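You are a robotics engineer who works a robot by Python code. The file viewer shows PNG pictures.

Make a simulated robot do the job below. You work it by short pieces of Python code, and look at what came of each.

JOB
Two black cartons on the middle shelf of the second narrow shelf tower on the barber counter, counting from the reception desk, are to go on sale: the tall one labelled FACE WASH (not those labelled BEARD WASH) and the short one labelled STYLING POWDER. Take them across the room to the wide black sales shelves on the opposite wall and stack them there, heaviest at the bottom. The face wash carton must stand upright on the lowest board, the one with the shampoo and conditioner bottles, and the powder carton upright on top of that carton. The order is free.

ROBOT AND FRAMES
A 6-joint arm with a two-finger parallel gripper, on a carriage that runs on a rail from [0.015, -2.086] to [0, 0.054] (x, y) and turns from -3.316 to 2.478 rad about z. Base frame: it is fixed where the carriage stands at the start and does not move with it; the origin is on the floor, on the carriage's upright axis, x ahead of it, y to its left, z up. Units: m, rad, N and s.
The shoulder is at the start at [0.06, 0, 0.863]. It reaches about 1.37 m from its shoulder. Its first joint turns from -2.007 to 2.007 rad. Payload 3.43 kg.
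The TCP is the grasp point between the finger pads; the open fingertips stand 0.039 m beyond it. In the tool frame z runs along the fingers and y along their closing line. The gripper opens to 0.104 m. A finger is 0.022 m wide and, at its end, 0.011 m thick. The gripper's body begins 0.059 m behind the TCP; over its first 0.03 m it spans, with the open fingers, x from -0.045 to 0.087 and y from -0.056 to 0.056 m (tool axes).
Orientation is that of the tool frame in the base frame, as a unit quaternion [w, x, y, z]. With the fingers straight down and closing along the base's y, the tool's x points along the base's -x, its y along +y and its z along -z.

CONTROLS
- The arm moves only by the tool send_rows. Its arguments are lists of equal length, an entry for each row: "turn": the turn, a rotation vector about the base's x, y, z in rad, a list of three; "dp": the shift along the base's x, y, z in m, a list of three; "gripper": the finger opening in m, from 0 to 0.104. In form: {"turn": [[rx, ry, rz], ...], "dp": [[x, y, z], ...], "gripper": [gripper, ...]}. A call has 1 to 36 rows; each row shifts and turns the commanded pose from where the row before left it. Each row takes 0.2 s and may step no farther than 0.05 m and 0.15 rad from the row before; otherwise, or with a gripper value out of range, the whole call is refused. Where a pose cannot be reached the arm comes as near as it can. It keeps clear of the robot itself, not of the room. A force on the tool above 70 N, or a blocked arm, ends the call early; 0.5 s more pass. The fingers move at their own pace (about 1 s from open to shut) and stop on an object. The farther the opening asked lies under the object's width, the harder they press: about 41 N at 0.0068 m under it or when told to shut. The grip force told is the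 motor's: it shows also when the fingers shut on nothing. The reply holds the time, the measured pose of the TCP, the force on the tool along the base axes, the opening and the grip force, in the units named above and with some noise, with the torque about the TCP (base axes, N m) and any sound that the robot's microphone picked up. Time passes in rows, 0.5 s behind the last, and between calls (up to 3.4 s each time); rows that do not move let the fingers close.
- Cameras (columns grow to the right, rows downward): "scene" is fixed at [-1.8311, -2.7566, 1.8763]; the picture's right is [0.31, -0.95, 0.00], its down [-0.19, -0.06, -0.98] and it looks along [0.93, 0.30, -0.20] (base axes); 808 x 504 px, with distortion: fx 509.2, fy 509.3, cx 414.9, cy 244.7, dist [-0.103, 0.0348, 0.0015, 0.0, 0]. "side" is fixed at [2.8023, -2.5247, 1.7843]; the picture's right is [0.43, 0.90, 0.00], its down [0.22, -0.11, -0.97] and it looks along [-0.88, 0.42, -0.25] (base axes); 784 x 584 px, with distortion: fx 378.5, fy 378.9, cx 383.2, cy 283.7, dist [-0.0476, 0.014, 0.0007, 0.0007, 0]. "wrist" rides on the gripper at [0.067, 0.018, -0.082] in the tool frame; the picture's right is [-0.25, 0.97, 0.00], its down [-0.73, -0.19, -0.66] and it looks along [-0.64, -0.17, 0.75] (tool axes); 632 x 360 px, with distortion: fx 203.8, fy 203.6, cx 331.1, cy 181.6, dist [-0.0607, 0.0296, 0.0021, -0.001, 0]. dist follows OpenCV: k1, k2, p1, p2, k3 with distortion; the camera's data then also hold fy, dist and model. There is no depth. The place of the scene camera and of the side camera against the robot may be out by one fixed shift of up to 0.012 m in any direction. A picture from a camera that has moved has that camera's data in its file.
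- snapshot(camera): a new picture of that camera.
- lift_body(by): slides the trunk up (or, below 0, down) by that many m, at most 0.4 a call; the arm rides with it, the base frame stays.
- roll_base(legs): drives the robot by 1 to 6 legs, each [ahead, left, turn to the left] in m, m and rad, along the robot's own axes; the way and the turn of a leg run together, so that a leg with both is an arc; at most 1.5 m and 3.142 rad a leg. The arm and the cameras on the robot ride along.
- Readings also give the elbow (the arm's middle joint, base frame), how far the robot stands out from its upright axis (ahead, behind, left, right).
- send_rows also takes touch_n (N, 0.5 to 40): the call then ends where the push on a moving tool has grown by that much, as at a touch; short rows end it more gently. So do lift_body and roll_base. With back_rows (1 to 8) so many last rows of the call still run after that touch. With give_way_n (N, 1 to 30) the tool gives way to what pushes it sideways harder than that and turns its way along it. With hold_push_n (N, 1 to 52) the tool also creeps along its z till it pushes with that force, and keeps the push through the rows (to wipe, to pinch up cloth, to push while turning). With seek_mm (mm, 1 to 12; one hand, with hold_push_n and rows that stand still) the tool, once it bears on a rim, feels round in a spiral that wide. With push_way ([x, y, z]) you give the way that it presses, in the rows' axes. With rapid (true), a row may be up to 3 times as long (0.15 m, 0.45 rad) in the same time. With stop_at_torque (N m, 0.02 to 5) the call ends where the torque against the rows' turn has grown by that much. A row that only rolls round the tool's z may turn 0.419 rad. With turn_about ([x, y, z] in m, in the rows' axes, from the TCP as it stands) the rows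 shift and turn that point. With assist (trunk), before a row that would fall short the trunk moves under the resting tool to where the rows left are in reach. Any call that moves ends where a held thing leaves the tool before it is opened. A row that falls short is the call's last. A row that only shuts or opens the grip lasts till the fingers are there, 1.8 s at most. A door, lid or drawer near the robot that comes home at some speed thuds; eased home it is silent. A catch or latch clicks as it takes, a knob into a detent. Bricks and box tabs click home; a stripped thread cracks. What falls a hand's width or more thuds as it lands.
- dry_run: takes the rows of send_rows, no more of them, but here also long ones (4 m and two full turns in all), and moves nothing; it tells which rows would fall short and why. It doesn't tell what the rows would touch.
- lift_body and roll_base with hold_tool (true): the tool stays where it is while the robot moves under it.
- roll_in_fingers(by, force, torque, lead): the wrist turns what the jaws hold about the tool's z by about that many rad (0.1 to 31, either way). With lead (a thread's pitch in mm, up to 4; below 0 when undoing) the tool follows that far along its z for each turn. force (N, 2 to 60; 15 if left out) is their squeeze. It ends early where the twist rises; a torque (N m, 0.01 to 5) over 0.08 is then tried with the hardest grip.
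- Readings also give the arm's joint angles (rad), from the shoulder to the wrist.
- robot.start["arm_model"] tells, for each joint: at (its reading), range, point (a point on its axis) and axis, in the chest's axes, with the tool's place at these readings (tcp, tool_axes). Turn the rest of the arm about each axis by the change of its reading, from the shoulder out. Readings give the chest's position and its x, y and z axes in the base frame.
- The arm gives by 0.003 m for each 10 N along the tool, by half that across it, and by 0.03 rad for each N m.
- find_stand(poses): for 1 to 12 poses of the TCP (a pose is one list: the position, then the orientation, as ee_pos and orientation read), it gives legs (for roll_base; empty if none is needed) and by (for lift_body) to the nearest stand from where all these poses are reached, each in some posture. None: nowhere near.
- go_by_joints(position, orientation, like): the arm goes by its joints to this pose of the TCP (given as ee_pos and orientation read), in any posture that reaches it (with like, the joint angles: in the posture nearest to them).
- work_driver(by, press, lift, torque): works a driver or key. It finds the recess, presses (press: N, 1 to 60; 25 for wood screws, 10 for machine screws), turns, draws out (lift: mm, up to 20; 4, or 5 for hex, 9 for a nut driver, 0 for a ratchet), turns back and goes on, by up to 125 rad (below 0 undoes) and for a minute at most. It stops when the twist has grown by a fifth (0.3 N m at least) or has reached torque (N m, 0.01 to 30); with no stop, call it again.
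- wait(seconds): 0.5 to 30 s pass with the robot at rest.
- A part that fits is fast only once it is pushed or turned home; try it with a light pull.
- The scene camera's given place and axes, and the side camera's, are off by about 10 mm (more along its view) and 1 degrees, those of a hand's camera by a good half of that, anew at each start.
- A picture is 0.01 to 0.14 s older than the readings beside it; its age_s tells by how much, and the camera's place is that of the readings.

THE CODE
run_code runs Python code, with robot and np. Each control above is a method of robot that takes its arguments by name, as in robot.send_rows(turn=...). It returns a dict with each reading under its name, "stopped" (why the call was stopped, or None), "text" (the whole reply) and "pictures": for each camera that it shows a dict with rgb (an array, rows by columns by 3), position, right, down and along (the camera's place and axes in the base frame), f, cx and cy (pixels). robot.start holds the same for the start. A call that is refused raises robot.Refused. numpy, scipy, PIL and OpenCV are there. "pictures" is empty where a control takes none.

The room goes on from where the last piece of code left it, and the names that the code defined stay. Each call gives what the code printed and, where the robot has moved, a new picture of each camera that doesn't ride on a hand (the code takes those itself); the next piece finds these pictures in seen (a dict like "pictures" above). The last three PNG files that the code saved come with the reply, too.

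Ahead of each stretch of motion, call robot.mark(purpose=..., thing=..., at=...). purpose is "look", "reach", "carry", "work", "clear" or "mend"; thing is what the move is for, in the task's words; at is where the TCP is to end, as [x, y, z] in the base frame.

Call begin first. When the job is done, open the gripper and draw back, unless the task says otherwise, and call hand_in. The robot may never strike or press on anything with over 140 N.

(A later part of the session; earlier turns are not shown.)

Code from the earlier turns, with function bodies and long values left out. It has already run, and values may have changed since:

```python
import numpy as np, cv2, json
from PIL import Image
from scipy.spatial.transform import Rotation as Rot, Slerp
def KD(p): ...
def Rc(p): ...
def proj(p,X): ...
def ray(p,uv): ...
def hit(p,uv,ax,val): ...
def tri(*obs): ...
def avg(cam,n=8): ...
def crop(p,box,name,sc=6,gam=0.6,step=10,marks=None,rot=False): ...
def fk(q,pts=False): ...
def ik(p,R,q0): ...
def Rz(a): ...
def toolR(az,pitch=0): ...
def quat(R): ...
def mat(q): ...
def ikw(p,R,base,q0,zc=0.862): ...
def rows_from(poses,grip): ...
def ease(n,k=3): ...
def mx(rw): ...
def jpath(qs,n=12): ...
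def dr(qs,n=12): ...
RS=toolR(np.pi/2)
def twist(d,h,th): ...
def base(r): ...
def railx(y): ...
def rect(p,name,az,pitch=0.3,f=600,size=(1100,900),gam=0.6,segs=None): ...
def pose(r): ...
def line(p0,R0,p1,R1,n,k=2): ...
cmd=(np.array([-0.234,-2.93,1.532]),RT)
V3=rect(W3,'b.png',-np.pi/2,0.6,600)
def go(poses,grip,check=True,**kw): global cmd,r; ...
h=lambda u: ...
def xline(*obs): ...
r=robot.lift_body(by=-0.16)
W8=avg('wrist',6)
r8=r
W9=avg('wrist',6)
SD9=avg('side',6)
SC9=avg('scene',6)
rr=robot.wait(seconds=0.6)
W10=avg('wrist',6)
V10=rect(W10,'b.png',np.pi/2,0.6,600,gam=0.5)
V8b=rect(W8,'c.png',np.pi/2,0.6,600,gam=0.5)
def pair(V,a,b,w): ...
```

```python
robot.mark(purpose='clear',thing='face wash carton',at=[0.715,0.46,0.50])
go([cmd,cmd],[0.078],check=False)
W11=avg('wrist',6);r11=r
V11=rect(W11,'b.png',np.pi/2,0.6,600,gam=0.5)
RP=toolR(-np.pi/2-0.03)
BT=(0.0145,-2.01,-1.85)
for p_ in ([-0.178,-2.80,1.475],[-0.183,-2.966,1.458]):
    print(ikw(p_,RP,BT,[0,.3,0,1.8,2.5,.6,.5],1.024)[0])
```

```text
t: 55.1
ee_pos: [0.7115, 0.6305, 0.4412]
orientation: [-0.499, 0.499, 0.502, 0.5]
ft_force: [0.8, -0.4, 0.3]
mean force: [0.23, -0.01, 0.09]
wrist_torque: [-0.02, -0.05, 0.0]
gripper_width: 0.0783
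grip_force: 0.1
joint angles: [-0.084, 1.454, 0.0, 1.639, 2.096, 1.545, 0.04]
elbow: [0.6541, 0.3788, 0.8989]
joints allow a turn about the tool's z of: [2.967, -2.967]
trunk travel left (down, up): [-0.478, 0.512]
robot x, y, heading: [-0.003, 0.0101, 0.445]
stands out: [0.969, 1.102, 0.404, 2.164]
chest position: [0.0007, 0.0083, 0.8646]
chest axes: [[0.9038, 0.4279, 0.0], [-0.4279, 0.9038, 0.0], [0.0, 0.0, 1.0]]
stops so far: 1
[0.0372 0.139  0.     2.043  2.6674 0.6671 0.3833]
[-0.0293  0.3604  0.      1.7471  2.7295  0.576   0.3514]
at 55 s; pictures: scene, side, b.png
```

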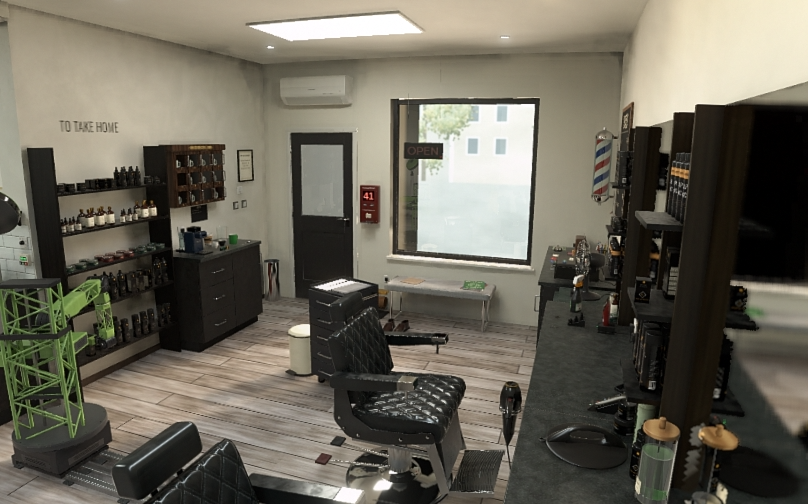

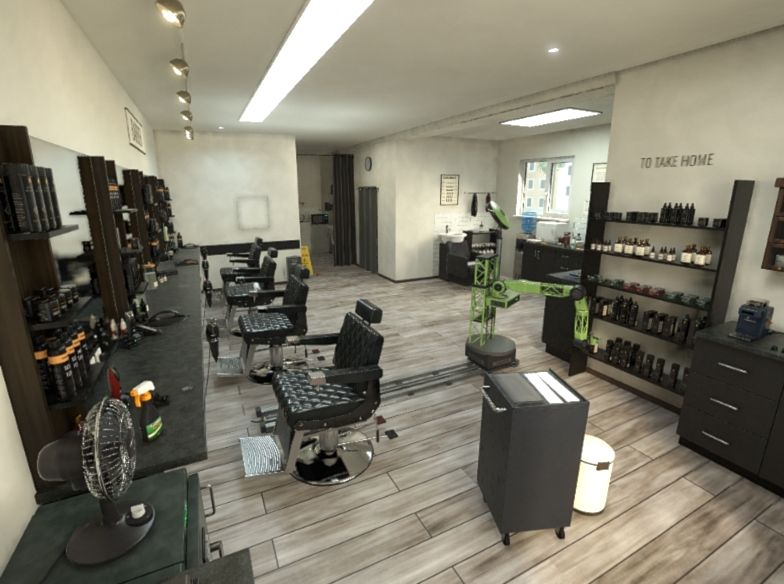

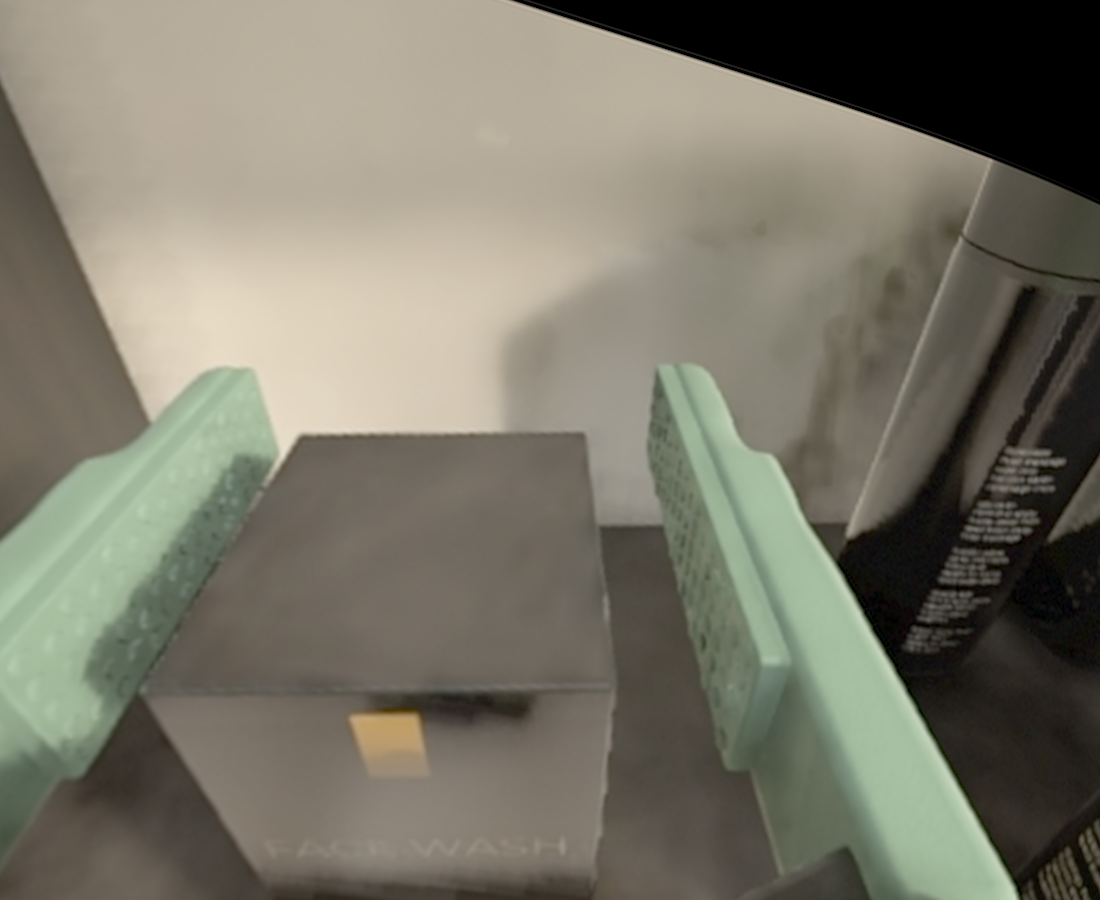

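```python
from scipy.interpolate import BSpline
def curve(ctrl,R0,R1,n,k=3,t0=0.0,t1=1.0):
    c=np.array(ctrl,float);deg=2
    kn=np.r_[[0]*deg,np.linspace(0,1,len(c)-deg+1),[1]*deg]
    X=BSpline(kn,c,deg)(np.linspace(0,1,600));S=np.r_[0,np.cumsum(np.linalg.norm(np.diff(X,axis=0),axis=1))];S/=S[-1]
    sl=Slerp([0,1],Rot.from_matrix([R0,R1]))
    return [(np.array([np.interp(t,S,X[:,i]) for i in range(3)]),sl(np.clip((t-t0)/(t1-t0),0,1)).as_matrix()) for t in ease(n,k)]
FW=[(A+B)/2 for A,B in (pair(V11,(299,435),(585,432),0.048),pair(V11,(145,691),(613,688),0.048))];print('fw top',FW)
qp=np.array([0.0372,0.139,0.,2.043,2.6674,0.6671,0.3833])
b=base(r);B=Rz(b[2]);pp,RR=fk(qp);pt=B@pp+np.array(r['chest position']);Rt=B@RR;print(pt)
ps=curve([cmd[0],[0.712,0.53,0.46],[0.718,0.445,0.49],[0.725,0.435,0.66],pt],RS,Rt,28,3,0.2)
q=np.array(r['joint angles'])
for p_,R_ in ps[::2]:
    q,e,_=ikw(p_,R_,b,q,r['chest position'][2]);print(p_,q)
robot.mark(purpose='clear',thing='face wash carton',at=pt.tolist())
go(ps,0.078)
W12=avg('wrist',2);crop(W12,(0,0,632,360),'b.png',2,step=50)
SD12=avg('side',6);crop(SD12,(560,310,640,380),'a.png',12)
```

```text
fw top [array([0.7109, 0.6326, 0.4545]), array([0.7115, 0.5848, 0.454 ])]
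[0.721  0.3855 1.3156]
[0.71 0.63 0.44] [-0.0852  1.4562  0.      1.64    2.0977  1.548   0.0393]
[0.7107 0.5989 0.4464] [-0.0486  1.4442  0.      1.6827  2.0616  1.5639  0.0129]
[0.713  0.5257 0.4635] [ 0.0435  1.4159  0.      1.7719  1.9691  1.5888 -0.0426]
[0.7176 0.4583 0.5001] [ 0.1355  1.3619  0.      1.8576  1.8766  1.5943 -0.0743]
[0.7216 0.4399 0.5763] [ 0.1557  1.2493  0.      1.9713  1.9264  1.5984 -0.0741]
[0.7228 0.4346 0.6554] [ 0.1531  1.1294  0.      2.0735  2.0158  1.5972 -0.0553]
[0.7231 0.4289 0.7345] [ 0.1482  1.0049  0.      2.1575  2.1079  1.5814 -0.0179]
[0.7231 0.4231 0.8136] [0.1408 0.8755 0.     2.2203 2.2015 1.5438 0.037 ]
[0.723  0.4172 0.8926] [0.1309 0.7423 0.     2.2596 2.2936 1.478  0.1046]
[0.7227 0.4113 0.9717] [0.1185 0.6082 0.     2.2737 2.3804 1.3807 0.1781]
[0.7224 0.4054 1.0507] [0.1035 0.4779 0.     2.2617 2.4586 1.2522 0.2495]
[0.7221 0.3995 1.1298] [0.0862 0.3572 0.     2.2241 2.527  1.0971 0.3115]
[0.7216 0.3935 1.2088] [0.0667 0.2515 0.     2.1621 2.5875 0.9222 0.3577]
[0.7212 0.3879 1.2839] [0.0463 0.1684 0.     2.0823 2.6426 0.7442 0.3813]
[0.721  0.3855 1.3156] [0.0372 0.139  0.     2.043  2.6674 0.6671 0.3833]
t: 61.1
ee_pos: [0.7216, 0.3852, 1.316]
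orientation: [-0.24, 0.666, 0.24, 0.665]
ft_force: [0.5, -0.4, 0.5]
wrist_torque: [-0.02, -0.01, -0.01]
gripper_width: 0.0783
grip_force: 0.1
joint angles: [0.038, 0.14, 0.0, 2.039, 2.663, 0.661, 0.389]
elbow: [0.187, 0.0907, 1.5408]
joints allow a turn about the tool's z of: [2.618, -3.316]
trunk travel left (down, up): [-0.478, 0.512]
robot x, y, heading: [-0.003, 0.0101, 0.445]
stands out: [0.86, 1.102, 0.403, 2.164]
chest position: [0.0007, 0.0083, 0.8645]
chest axes: [[0.9038, 0.4279, 0.0], [-0.4279, 0.9038, 0.0001], [0.0, -0.0001, 1.0]]
stops so far: 1
at 61 s; pictures: scene, side, b.png, a.png
```

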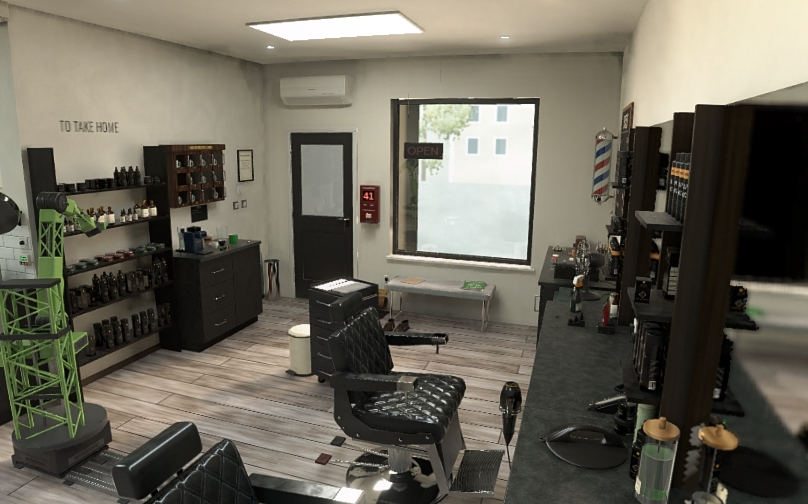

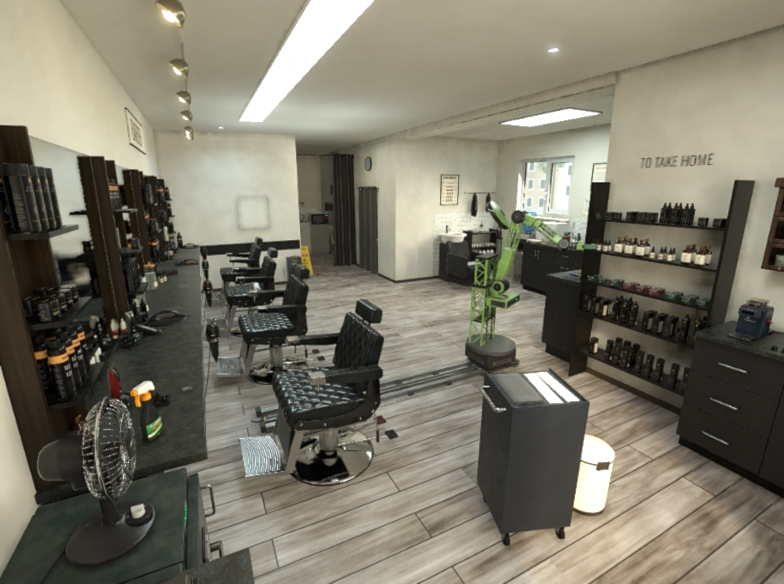

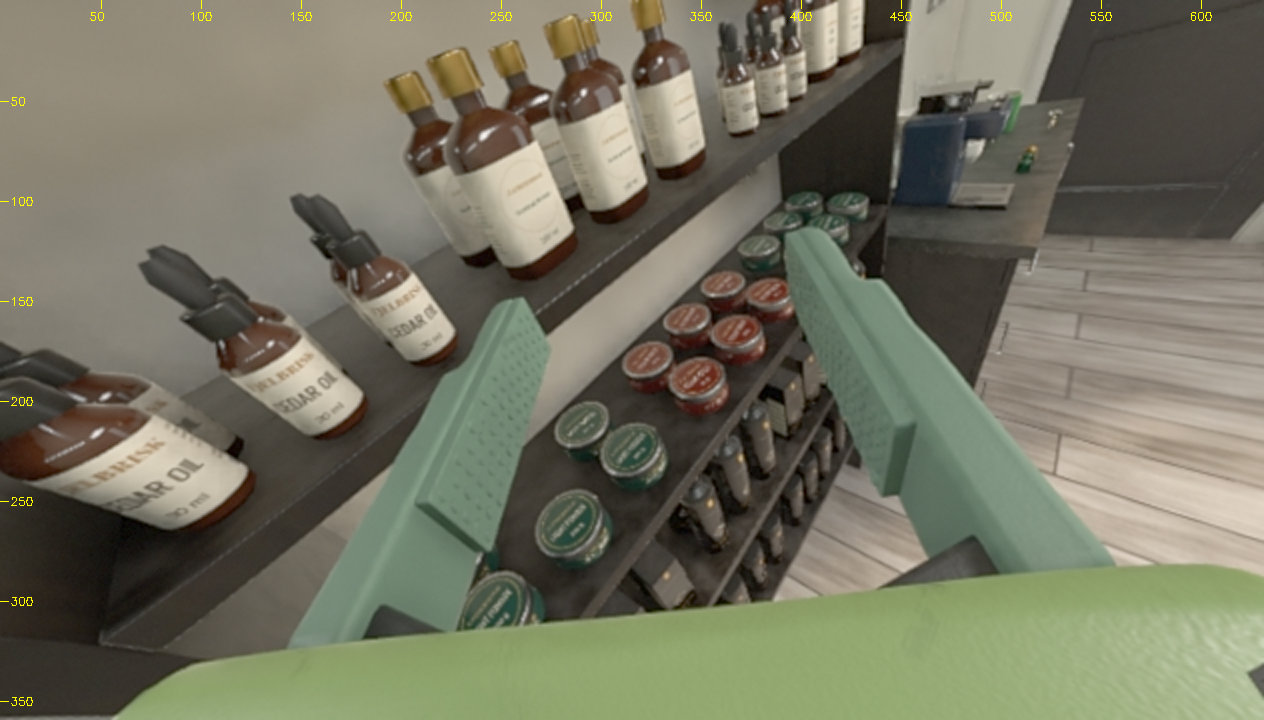

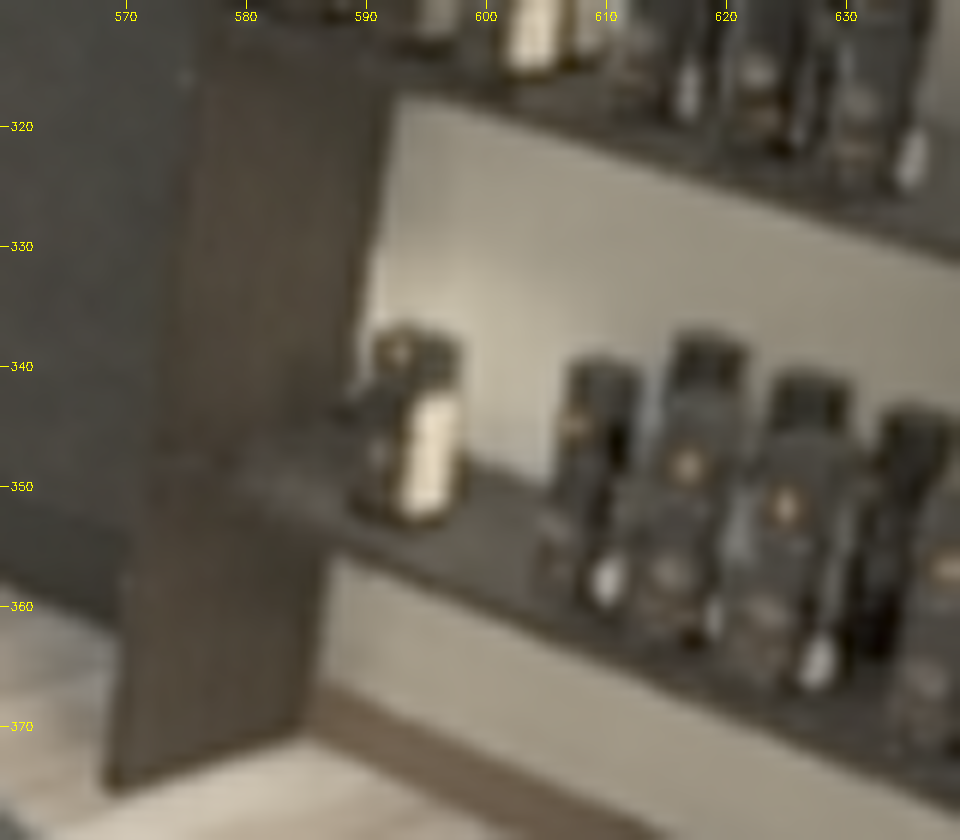

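```python
robot.mark(purpose='reach',thing='styling powder carton',at=[-0.178,-2.80,1.475])
r=robot.lift_body(by=0.16);print(r['stopped'],r['chest position'])
assert r['stopped'] is None
b=base(r)
r=robot.roll_base(legs=[twist([railx(-1.1)-b[0],-1.1-b[1]],b[2],-1.86-b[2])]);print(r['stopped'],base(r))
assert r['stopped'] is None
b=base(r)
r=robot.roll_base(legs=[twist([railx(-2.01)-b[0],-2.01-b[1]],b[2],-1.855-b[2])]);print(r['text'])
W13=avg('wrist',6);r13=r
V13=rect(W13,'b.png',-np.pi/2,0.5,800)
SC13=avg('scene',4);crop(SC13,(540,220,700,340),'a.png',7)
```

```text
None [0.0007, 0.0087, 1.0225]
None (0.0082, -1.0733, -1.8940963850584798)
t: 76.1
ee_pos: [-0.1773, -2.8088, 1.4762]
orientation: [-0.506, -0.493, 0.507, -0.493]
ft_force: [0.0, 1.0, -0.2]
wrist_torque: [0.02, -0.02, 0.04]
gripper_width: 0.0783
grip_force: 0.2
joint angles: [0.038, 0.14, 0.0, 2.037, 2.663, 0.661, 0.387]
elbow: [-0.0455, -2.2124, 1.7013]
trunk travel left (down, up): [-0.638, 0.352]
robot x, y, heading: [0.0156, -2.0226, -1.848]
stands out: [0.86, 2.247, 0.403, 0.774]
chest position: [0.0138, -2.0175, 1.0219]
chest axes: [[-0.2731, -0.962, 0.0], [0.962, -0.2731, 0.0001], [-0.0001, 0.0, 1.0]]
stops so far: 1
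at 76 s; pictures: scene, side, b.png, a.png
```

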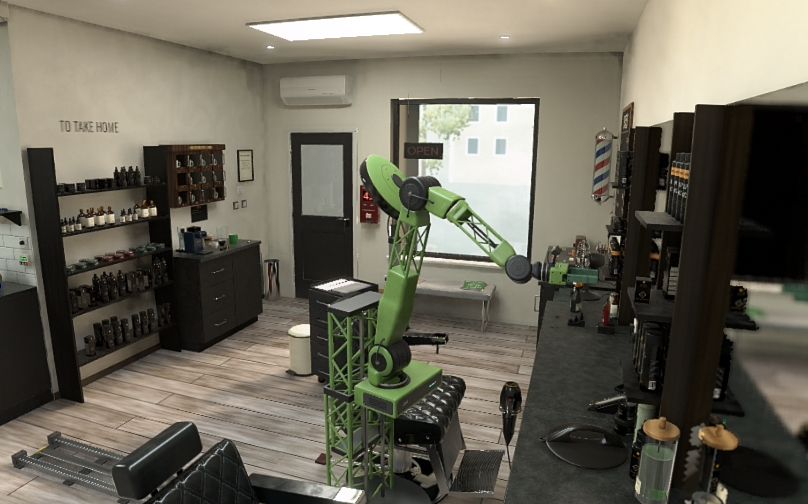

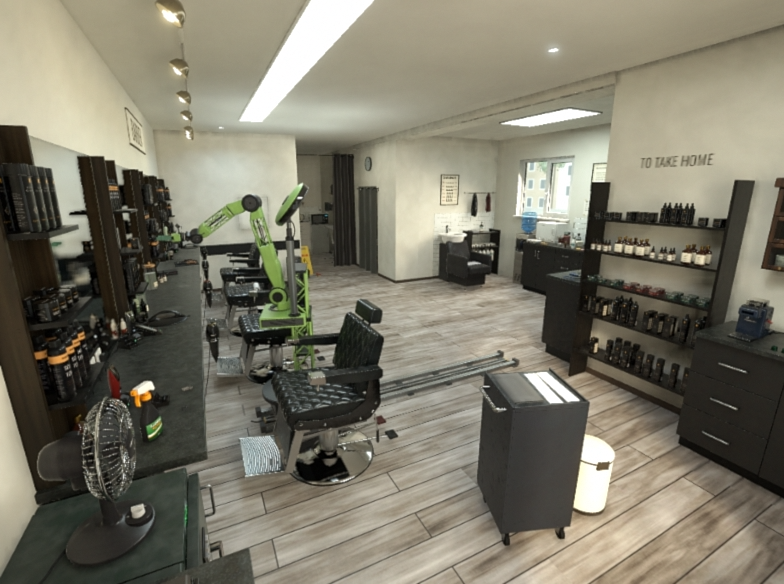

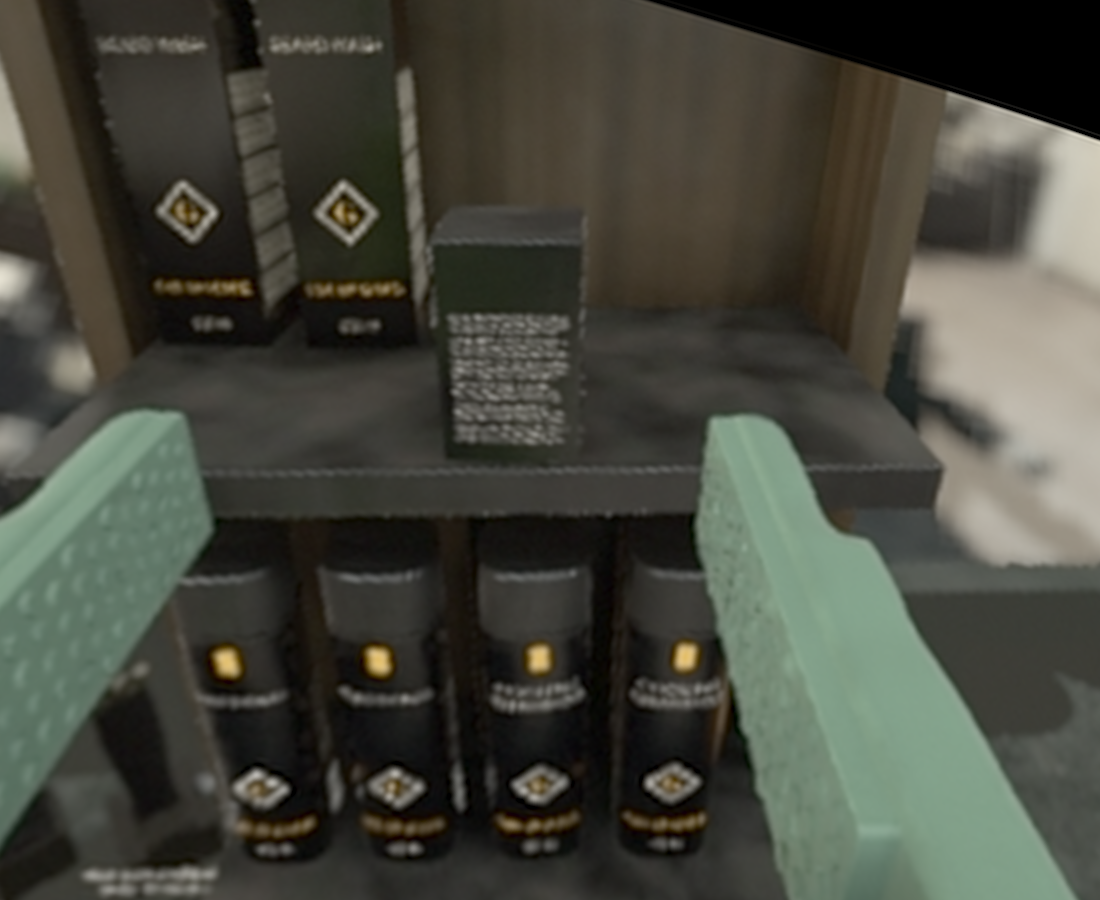

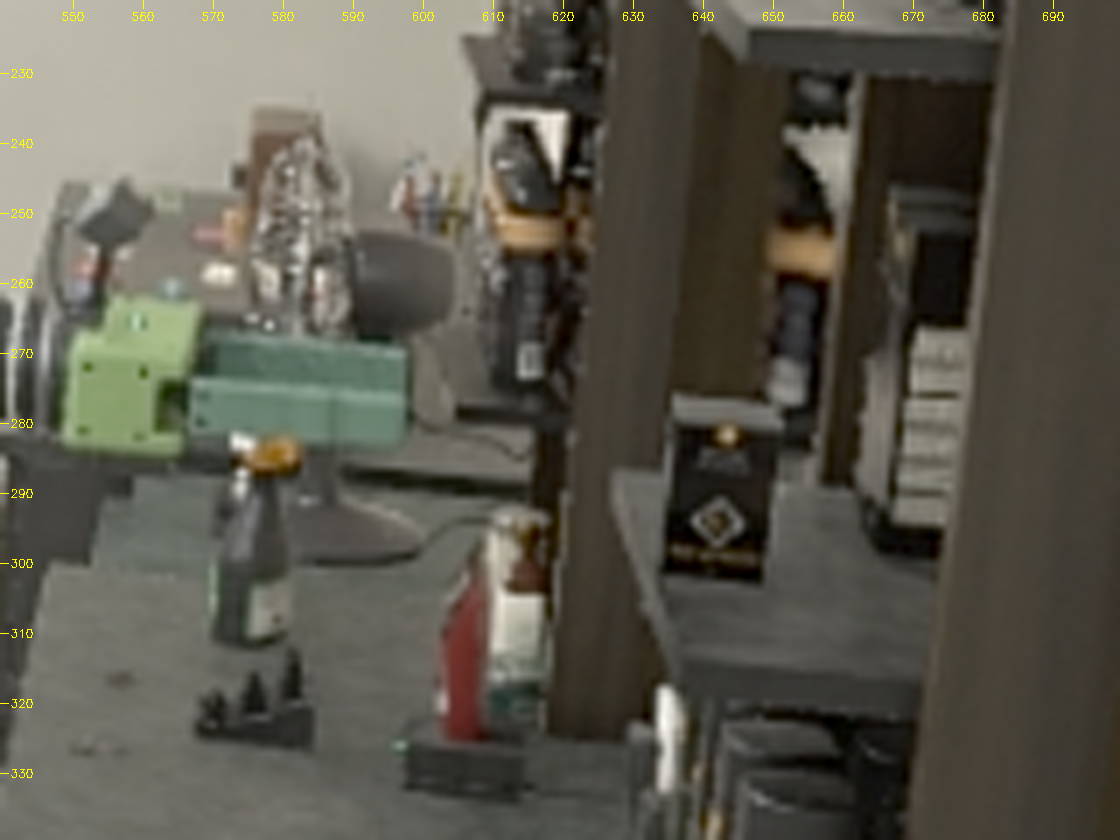

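```python
for n,a,b in [('bl',(447,458),(262,754)),('br',(577,460),(394,757)),('tr',(582,243),(357,603)),('back tr',(586,209),(398,494)),('low3',(539,658),(418,815))]:
    print(n,*tri((V13,a),(V3,b)))
for uv in [(432,242),(582,243),(447,208),(586,209)]: print(hit(V13,uv,2,1.4885))
# label face unwarped from the earlier hand picture
c=np.float32([(357,603),(398,494),(424,640),(394,757)])
H=cv2.getPerspectiveTransform(c,np.float32([(0,0),(300,0),(300,500),(0,500)]))
Image.fromarray(((cv2.warpPerspective(V3['rgb'],H,(300,500)).clip(0,255)/255)**.6*255).astype(np.uint8)).save('a.png')
```

```text
bl [-0.1605 -2.9493  1.4179] [0.0007, 0.0007]
br [-0.2018 -2.9482  1.418 ] [0.0005, 0.0005]
tr [-0.2023 -2.9493  1.4865] [0.0007, 0.0007]
back tr [-0.2045 -2.9902  1.4874] [0.0001, 0.0001]
low3 [-0.1882 -2.9845  1.3004] [0.0002, 0.0002]
[-0.1608 -2.9438  1.4885]
[-0.2014 -2.9427  1.4885]
[-0.16   -2.9869  1.4885]
[-0.2042 -2.9854  1.4885]
at 76 s; pictures: a.png
```

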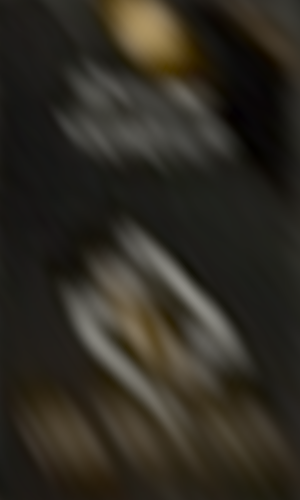

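```python
g2=np.array([-0.184,-2.975,1.455])
robot.mark(purpose='reach',thing='styling powder carton',at=g2.tolist())
p_,R_=pose(r)
ps=curve([p_,[-0.181,-2.88,1.456],g2],R_,RP,7,2);ps+=[ps[-1]]*2
go(ps,[0.078]*5+[0.072,0.066,0.055,0.033])
W14=avg('wrist',6);r14=r
V14=rect(W14,'b.png',-np.pi/2-0.03,0.6,600)
SC14=avg('scene',4);crop(SC14,(560,220,720,340),'a.png',7)
```

```text
t: 78.9
ee_pos: [-0.1818, -2.9785, 1.4564]
orientation: [-0.507, -0.492, 0.51, -0.49]
ft_force: [-0.1, -0.1, 0.4]
mean force: [-0.26, -0.22, 0.09]
wrist_torque: [-0.02, -0.03, 0.01]
gripper_width: 0.0431
grip_force: 38.0
joint angles: [-0.031, 0.367, 0.0, 1.737, 2.74, 0.564, 0.344]
elbow: [-0.0725, -2.3567, 1.6533]
joints allow a turn about the tool's z of: [2.618, -3.316]
trunk travel left (down, up): [-0.638, 0.352]
robot x, y, heading: [0.0156, -2.0228, -1.848]
stands out: [1.013, 2.247, 0.404, 0.774]
chest position: [0.0139, -2.0177, 1.0219]
chest axes: [[-0.273, -0.962, 0.0], [0.962, -0.273, 0.0], [0.0, 0.0, 1.0]]
stops so far: 1
at 79 s; pictures: scene, side, b.png, a.png
```

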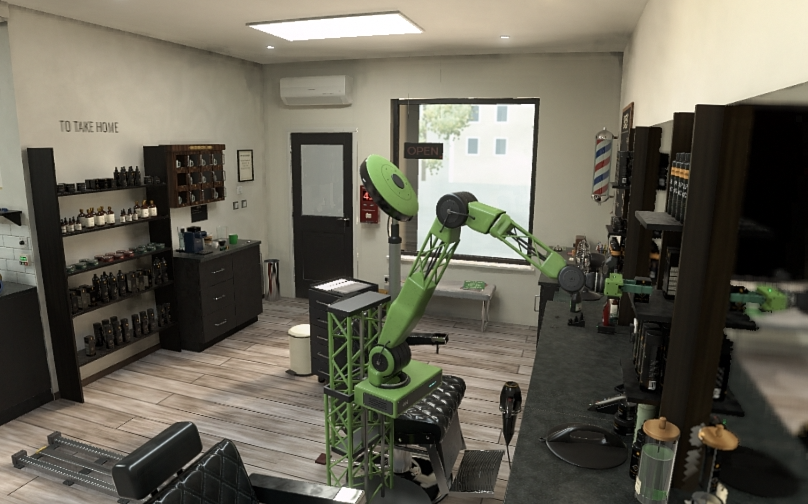

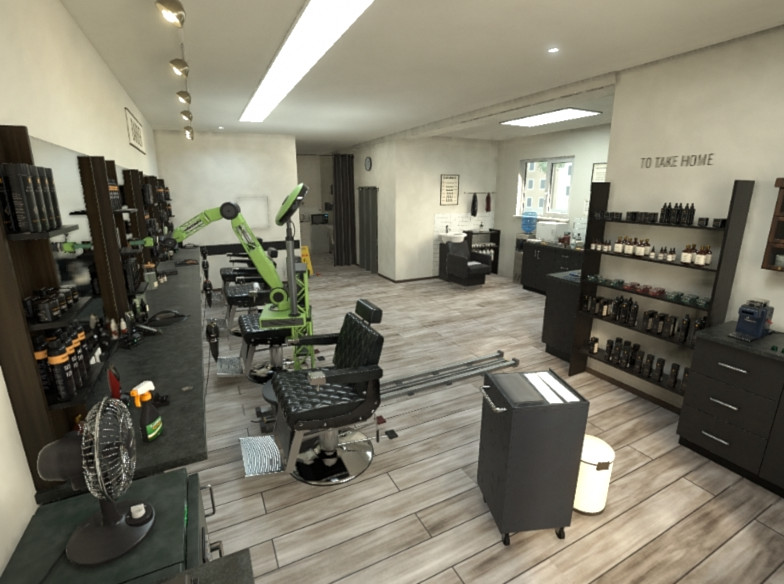

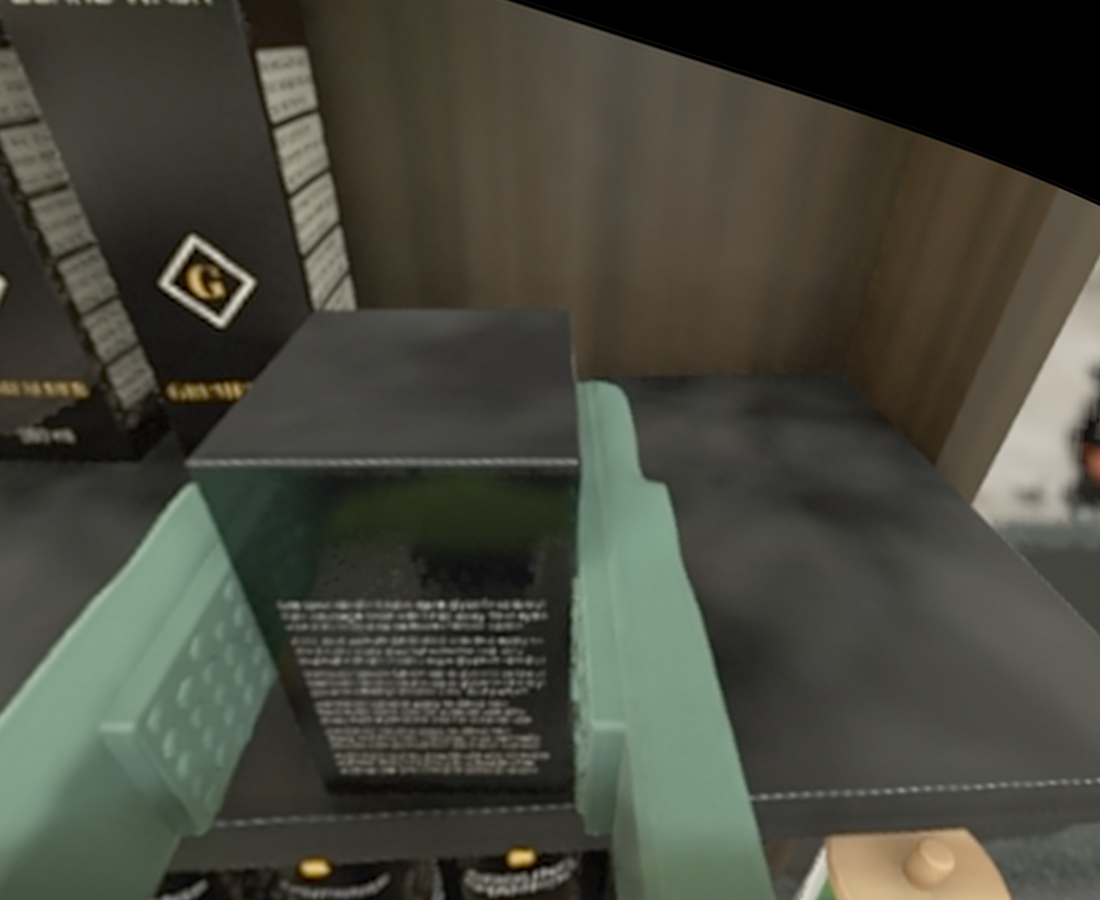

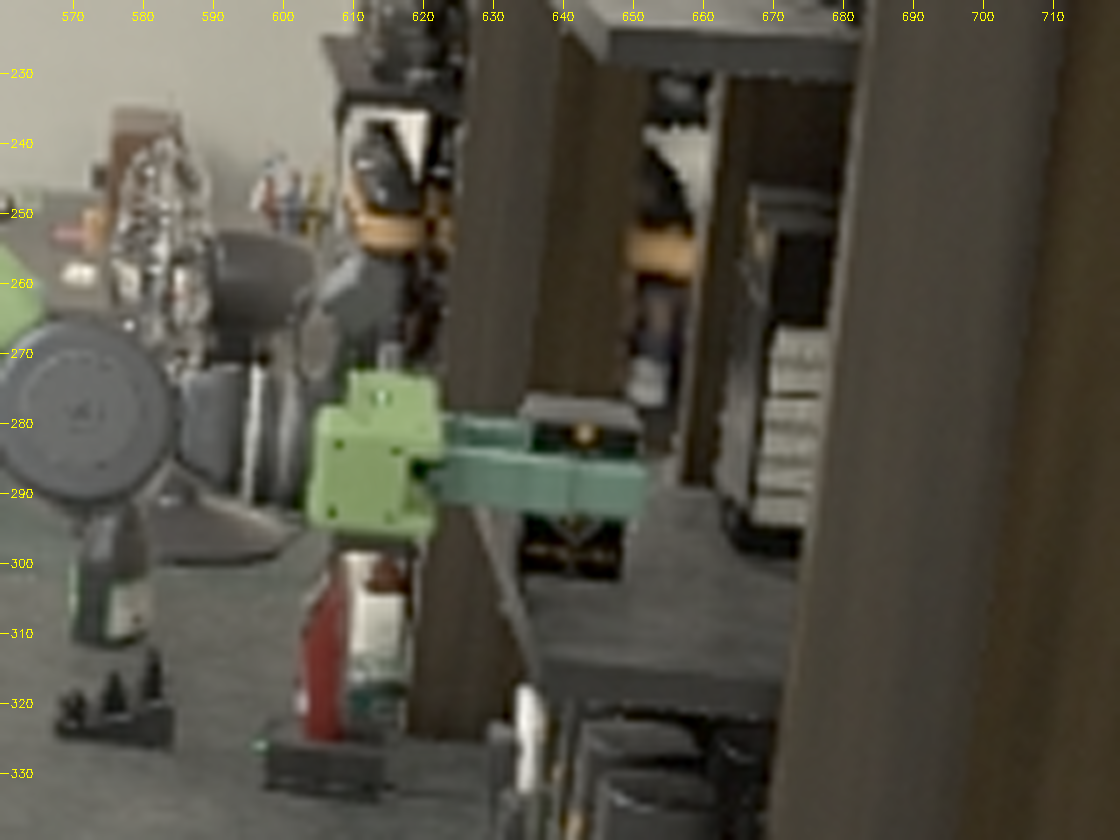

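```python
robot.mark(purpose='carry',thing='styling powder carton',at=[0.712,0.613,0.493])
ps=curve([g2,g2+[0,0.003,0.025],[-0.188,-2.90,1.48],[-0.20,-2.81,1.48]],RP,toolR(-np.pi/2),8,3)
go(ps,0.033)
W15=avg('wrist',3)
def same(A,B,box=(285,215,380,280)):
    x0,y0,x1,y1=box
    a=A['rgb'].mean(2).astype(np.float32);b=B['rgb'].mean(2).astype(np.float32)
    m=cv2.matchTemplate(b[y0-25:y1+25,x0-25:x1+25],a[y0:y1,x0:x1],cv2.TM_CCOEFF_NORMED);_,v,_,l=cv2.minMaxLoc(m);return v,l[0]-25,l[1]-25
sm=same(W14,W15);print(sm)
if r['stopped'] is None and abs(r['gripper_width']-0.043)<0.002 and sm[0]>0.6 and abs(sm[2])<3:
    b=base(r)
    l1=twist([railx(-1.12)-b[0],-1.12-b[1]],b[2],0)
    l2=twist([railx(0)-railx(-1.12),1.11],b[2],0.43-b[2])
    r=robot.roll_base(legs=[l1,l2]);print(r['text'])
W16=avg('wrist',3);print(same(W14,W16))
crop(W16,(0,0,632,360),'a.png',2,step=50)
```

```text
t: 80.9
ee_pos: [-0.1996, -2.8102, 1.4819]
orientation: [0.502, 0.498, -0.501, 0.499]
ft_force: [-0.1, 0.1, -0.9]
wrist_torque: [-0.03, -0.02, -0.03]
gripper_width: 0.0431
grip_force: 38.1
joint angles: [0.086, 0.148, 0.0, 2.011, 2.552, 0.677, 0.48]
elbow: [-0.053, -2.2155, 1.6987]
joints allow a turn about the tool's z of: [2.443, -3.491]
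trunk travel left (down, up): [-0.638, 0.352]
robot x, y, heading: [0.0156, -2.0228, -1.848]
stands out: [0.857, 2.247, 0.404, 0.774]
chest position: [0.014, -2.0176, 1.022]
chest axes: [[-0.273, -0.962, 0.0001], [0.962, -0.273, 0.0], [0.0, 0.0001, 1.0]]
stops so far: 1
(0.458525687456131, 0, 0)
(0.4583427608013153, 0, 0)
at 81 s; pictures: scene, side, a.png
```

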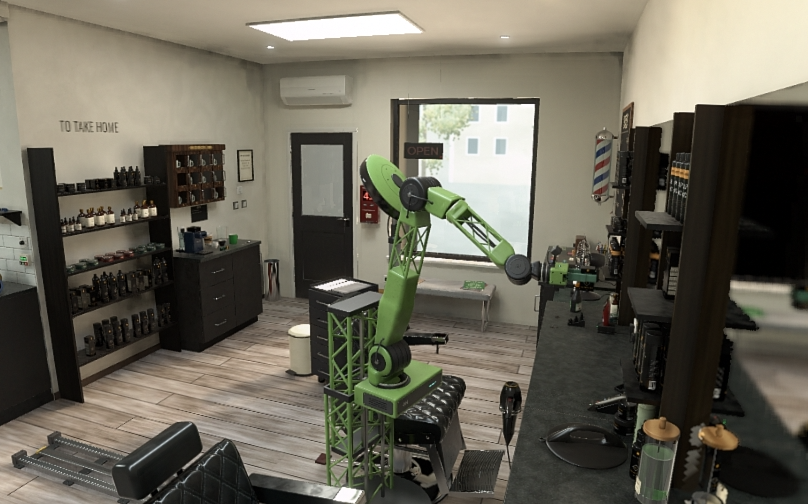

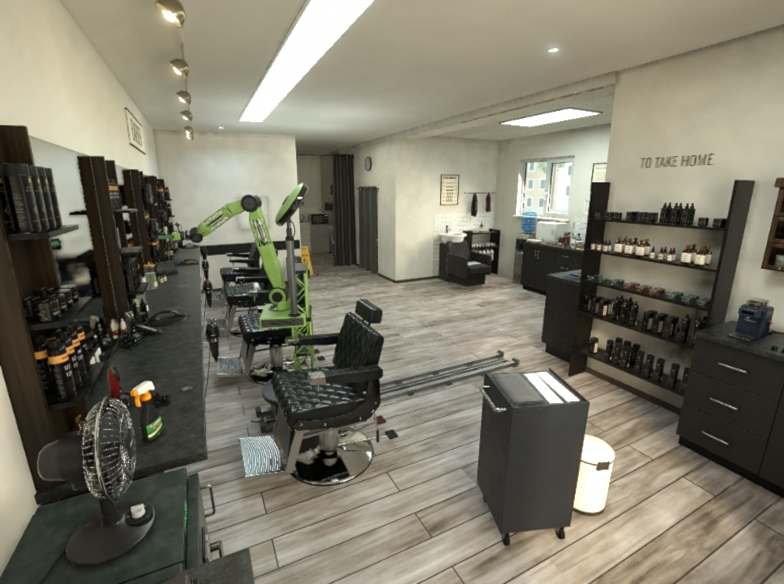

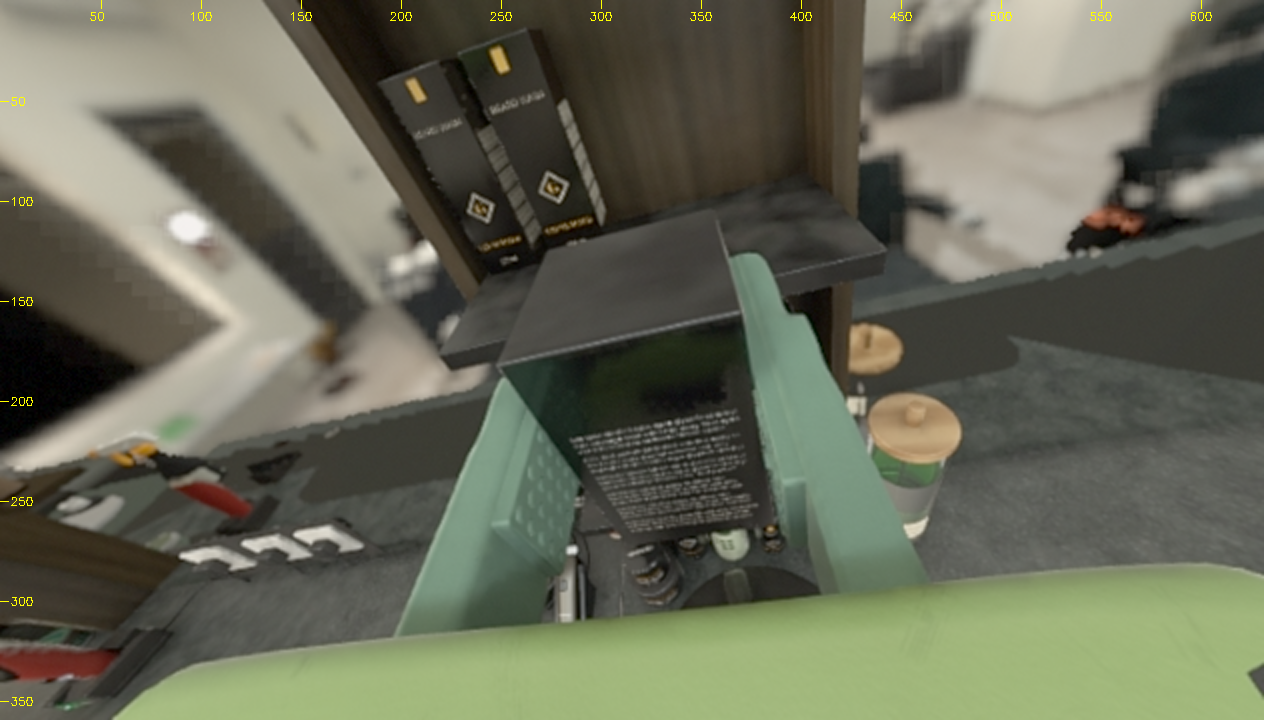

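```python
b=base(r)
l1=twist([railx(-1.12)-b[0],-1.12-b[1]],b[2],0)
l2=twist([railx(0)-railx(-1.12),1.11],b[2],0.43-b[2])
r=robot.roll_base(legs=[l1,l2]);print(r['text'])
W16=avg('wrist',3);print(same(W14,W16,(305,215,370,255)))
crop(W16,(0,0,632,360),'a.png',2,step=50)
# carton in the hand, from the grasp picture
p14,R14=pose(r14)
def pairT(V,a,b,w,p_,R_):
    o,d1=ray(V,a);_,d2=ray(V,b);o=R_.T@(o-p_);d1=R_.T@d1;d2=R_.T@d2
    d1/=np.linalg.norm(d1[[0,2]]);d2/=np.linalg.norm(d2[[0,2]]);t=w/abs(d2[1]-d1[1]);return o+t*(d1+d2)/2
for a,b in [((315,311),(569,311)),((188,462),(577,461)),((330,793),(572,791))]: print(pairT(V14,a,b,0.0431,p14,R14))
```

```text
t: 92.6
ee_pos: [0.7226, 0.4049, 1.4813]
orientation: [-0.261, 0.656, 0.263, 0.657]
ft_force: [-0.3, 0.8, -0.8]
wrist_torque: [-0.02, 0.0, -0.07]
gripper_width: 0.0431
grip_force: 38.2
joint angles: [0.087, 0.15, 0.0, 2.011, 2.539, 0.684, 0.489]
elbow: [0.19, 0.1017, 1.6957]
trunk travel left (down, up): [-0.638, 0.352]
robot x, y, heading: [0.0011, 0.0125, 0.482]
stands out: [0.857, 1.186, 0.403, 2.135]
chest position: [-0.0003, 0.0146, 1.023]
chest axes: [[0.8861, 0.4635, -0.0001], [-0.4635, 0.8861, 0.0], [0.0001, 0.0, 1.0]]
stops so far: 1
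cut short: leg 2
(0.7406545877456665, 0, 0)
[ 0.0298 -0.0015  0.015 ]
[ 0.029  -0.0015 -0.0282]
[-0.0431 -0.0005 -0.0281]
at 93 s; pictures: scene, side, a.png
```

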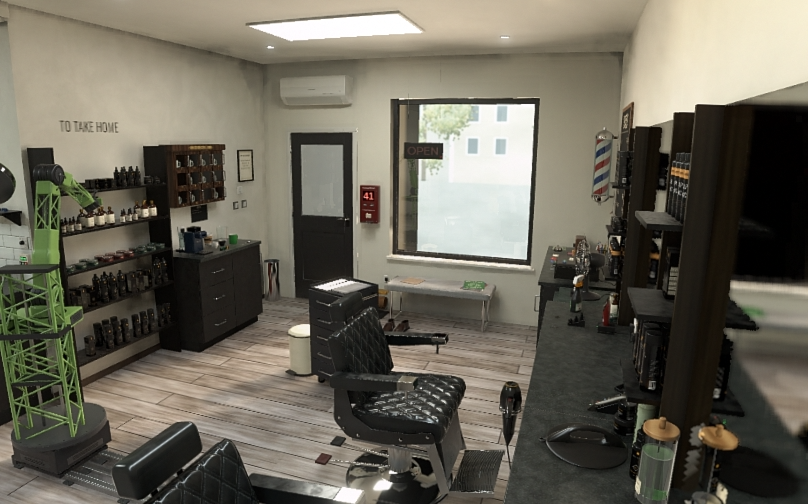

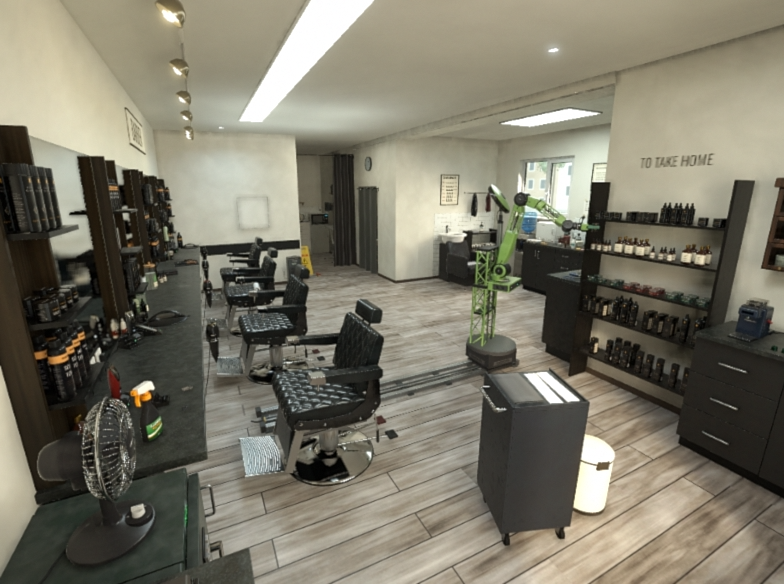

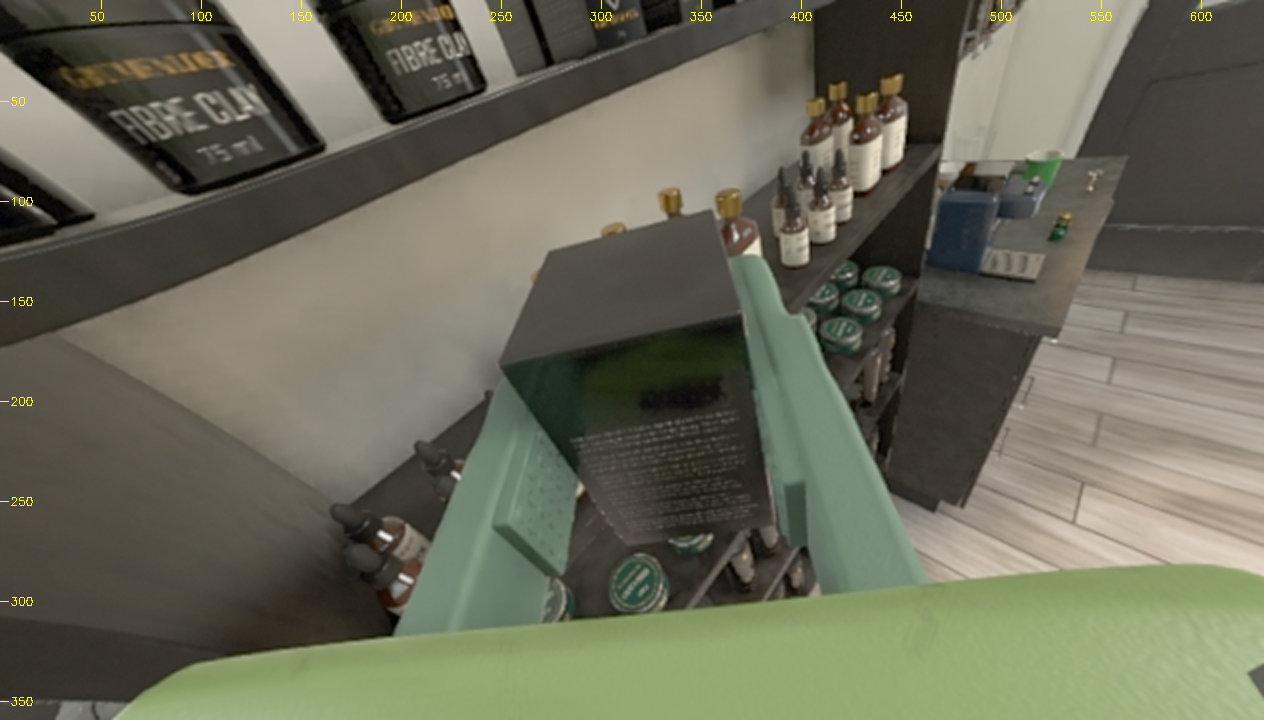

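```python
robot.mark(purpose='carry',thing='styling powder carton',at=[0.712,0.615,0.495])
p_,R_=pose(r);b=base(r)
hov=np.array([0.7115,0.6145,0.510])
ps=curve([p_,[0.70,0.425,0.72],[0.70,0.45,0.525],[0.7115,0.55,0.513],hov],R_,RS,28,4,0.0,0.93)
q=np.array(r['joint angles'])
for pp,RR in ps[::2]:
    q,e,_=ikw(pp,RR,b,q,r['chest position'][2]);print(pp,q)
go(ps,0.033)
W17=avg('wrist',6);r17=r;print(same(W14,W17,(305,215,370,255)))
V17=rect(W17,'b.png',np.pi/2,0.8,700,gam=0.5)
SD17=avg('side',6);crop(SD17,(560,305,640,375),'a.png',12)
```

```text
[0.7226 0.4049 1.4813] [0.0863 0.15   0.     2.0101 2.5412 0.6814 0.4858]
[0.7218 0.4056 1.4541] [0.0922 0.1719 0.     2.0473 2.5426 0.7427 0.463 ]
[0.7197 0.4076 1.3817] [0.1075 0.2421 0.     2.1354 2.536  0.9038 0.4019]
[0.717  0.4101 1.2912] [0.1253 0.353  0.     2.222  2.51   1.0965 0.3199]
[0.7144 0.4127 1.2007] [0.1417 0.4856 0.     2.2799 2.4657 1.272  0.2295]
[0.7118 0.4155 1.1102] [0.1562 0.6334 0.     2.3067 2.4045 1.4206 0.1329]
[0.7093 0.4184 1.0197] [0.1689 0.7881 0.     2.3008 2.3298 1.5343 0.0365]
[0.7068 0.4215 0.9292] [ 0.1796  0.942   0.      2.2626  2.2474  1.6101 -0.0506]
[0.7044 0.425  0.8387] [ 0.188   1.0904  0.      2.1942  2.1636  1.6509 -0.1197]
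[0.7022 0.4289 0.7483] [ 0.1939  1.2315  0.      2.098   2.0834  1.6636 -0.1645]
[0.7004 0.4342 0.6578] [ 0.1964  1.3659  0.      1.9758  2.0092  1.6565 -0.1816]
[0.7006 0.4496 0.5689] [ 0.1834  1.4935  0.      1.8218  1.9532  1.6361 -0.1614]
[0.7073 0.5153 0.5173] [ 0.104   1.5666  0.      1.6542  1.9652  1.6013 -0.0731]
[0.7112 0.5874 0.5114] [0.0168 1.5784 0.     1.562  2.036  1.5703 0.0011]
[0.7115 0.6145 0.51  ] [-0.0154  1.5826  0.      1.5294  2.068   1.5567  0.026 ]
t: 98.7
ee_pos: [0.7134, 0.6143, 0.5088]
orientation: [-0.501, 0.501, 0.5, 0.498]
ft_force: [0.3, -0.2, -0.5]
wrist_torque: [0.01, -0.02, 0.02]
gripper_width: 0.0431
grip_force: 38.1
joint angles: [-0.014, 1.585, 0.0, 1.524, 2.065, 1.553, 0.035]
elbow: [0.6585, 0.3695, 0.9633]
joints allow a turn about the tool's z of: [2.967, -2.967]
trunk travel left (down, up): [-0.638, 0.352]
robot x, y, heading: [0.0011, 0.0125, 0.482]
stands out: [0.951, 1.186, 0.403, 2.135]
chest position: [-0.0003, 0.0146, 1.023]
chest axes: [[0.8861, 0.4635, 0.0], [-0.4635, 0.8861, 0.0], [0.0, 0.0, 1.0]]
stops so far: 1
(0.7942033410072327, 0, 0)
at 99 s; pictures: scene, side, b.png, a.png
```

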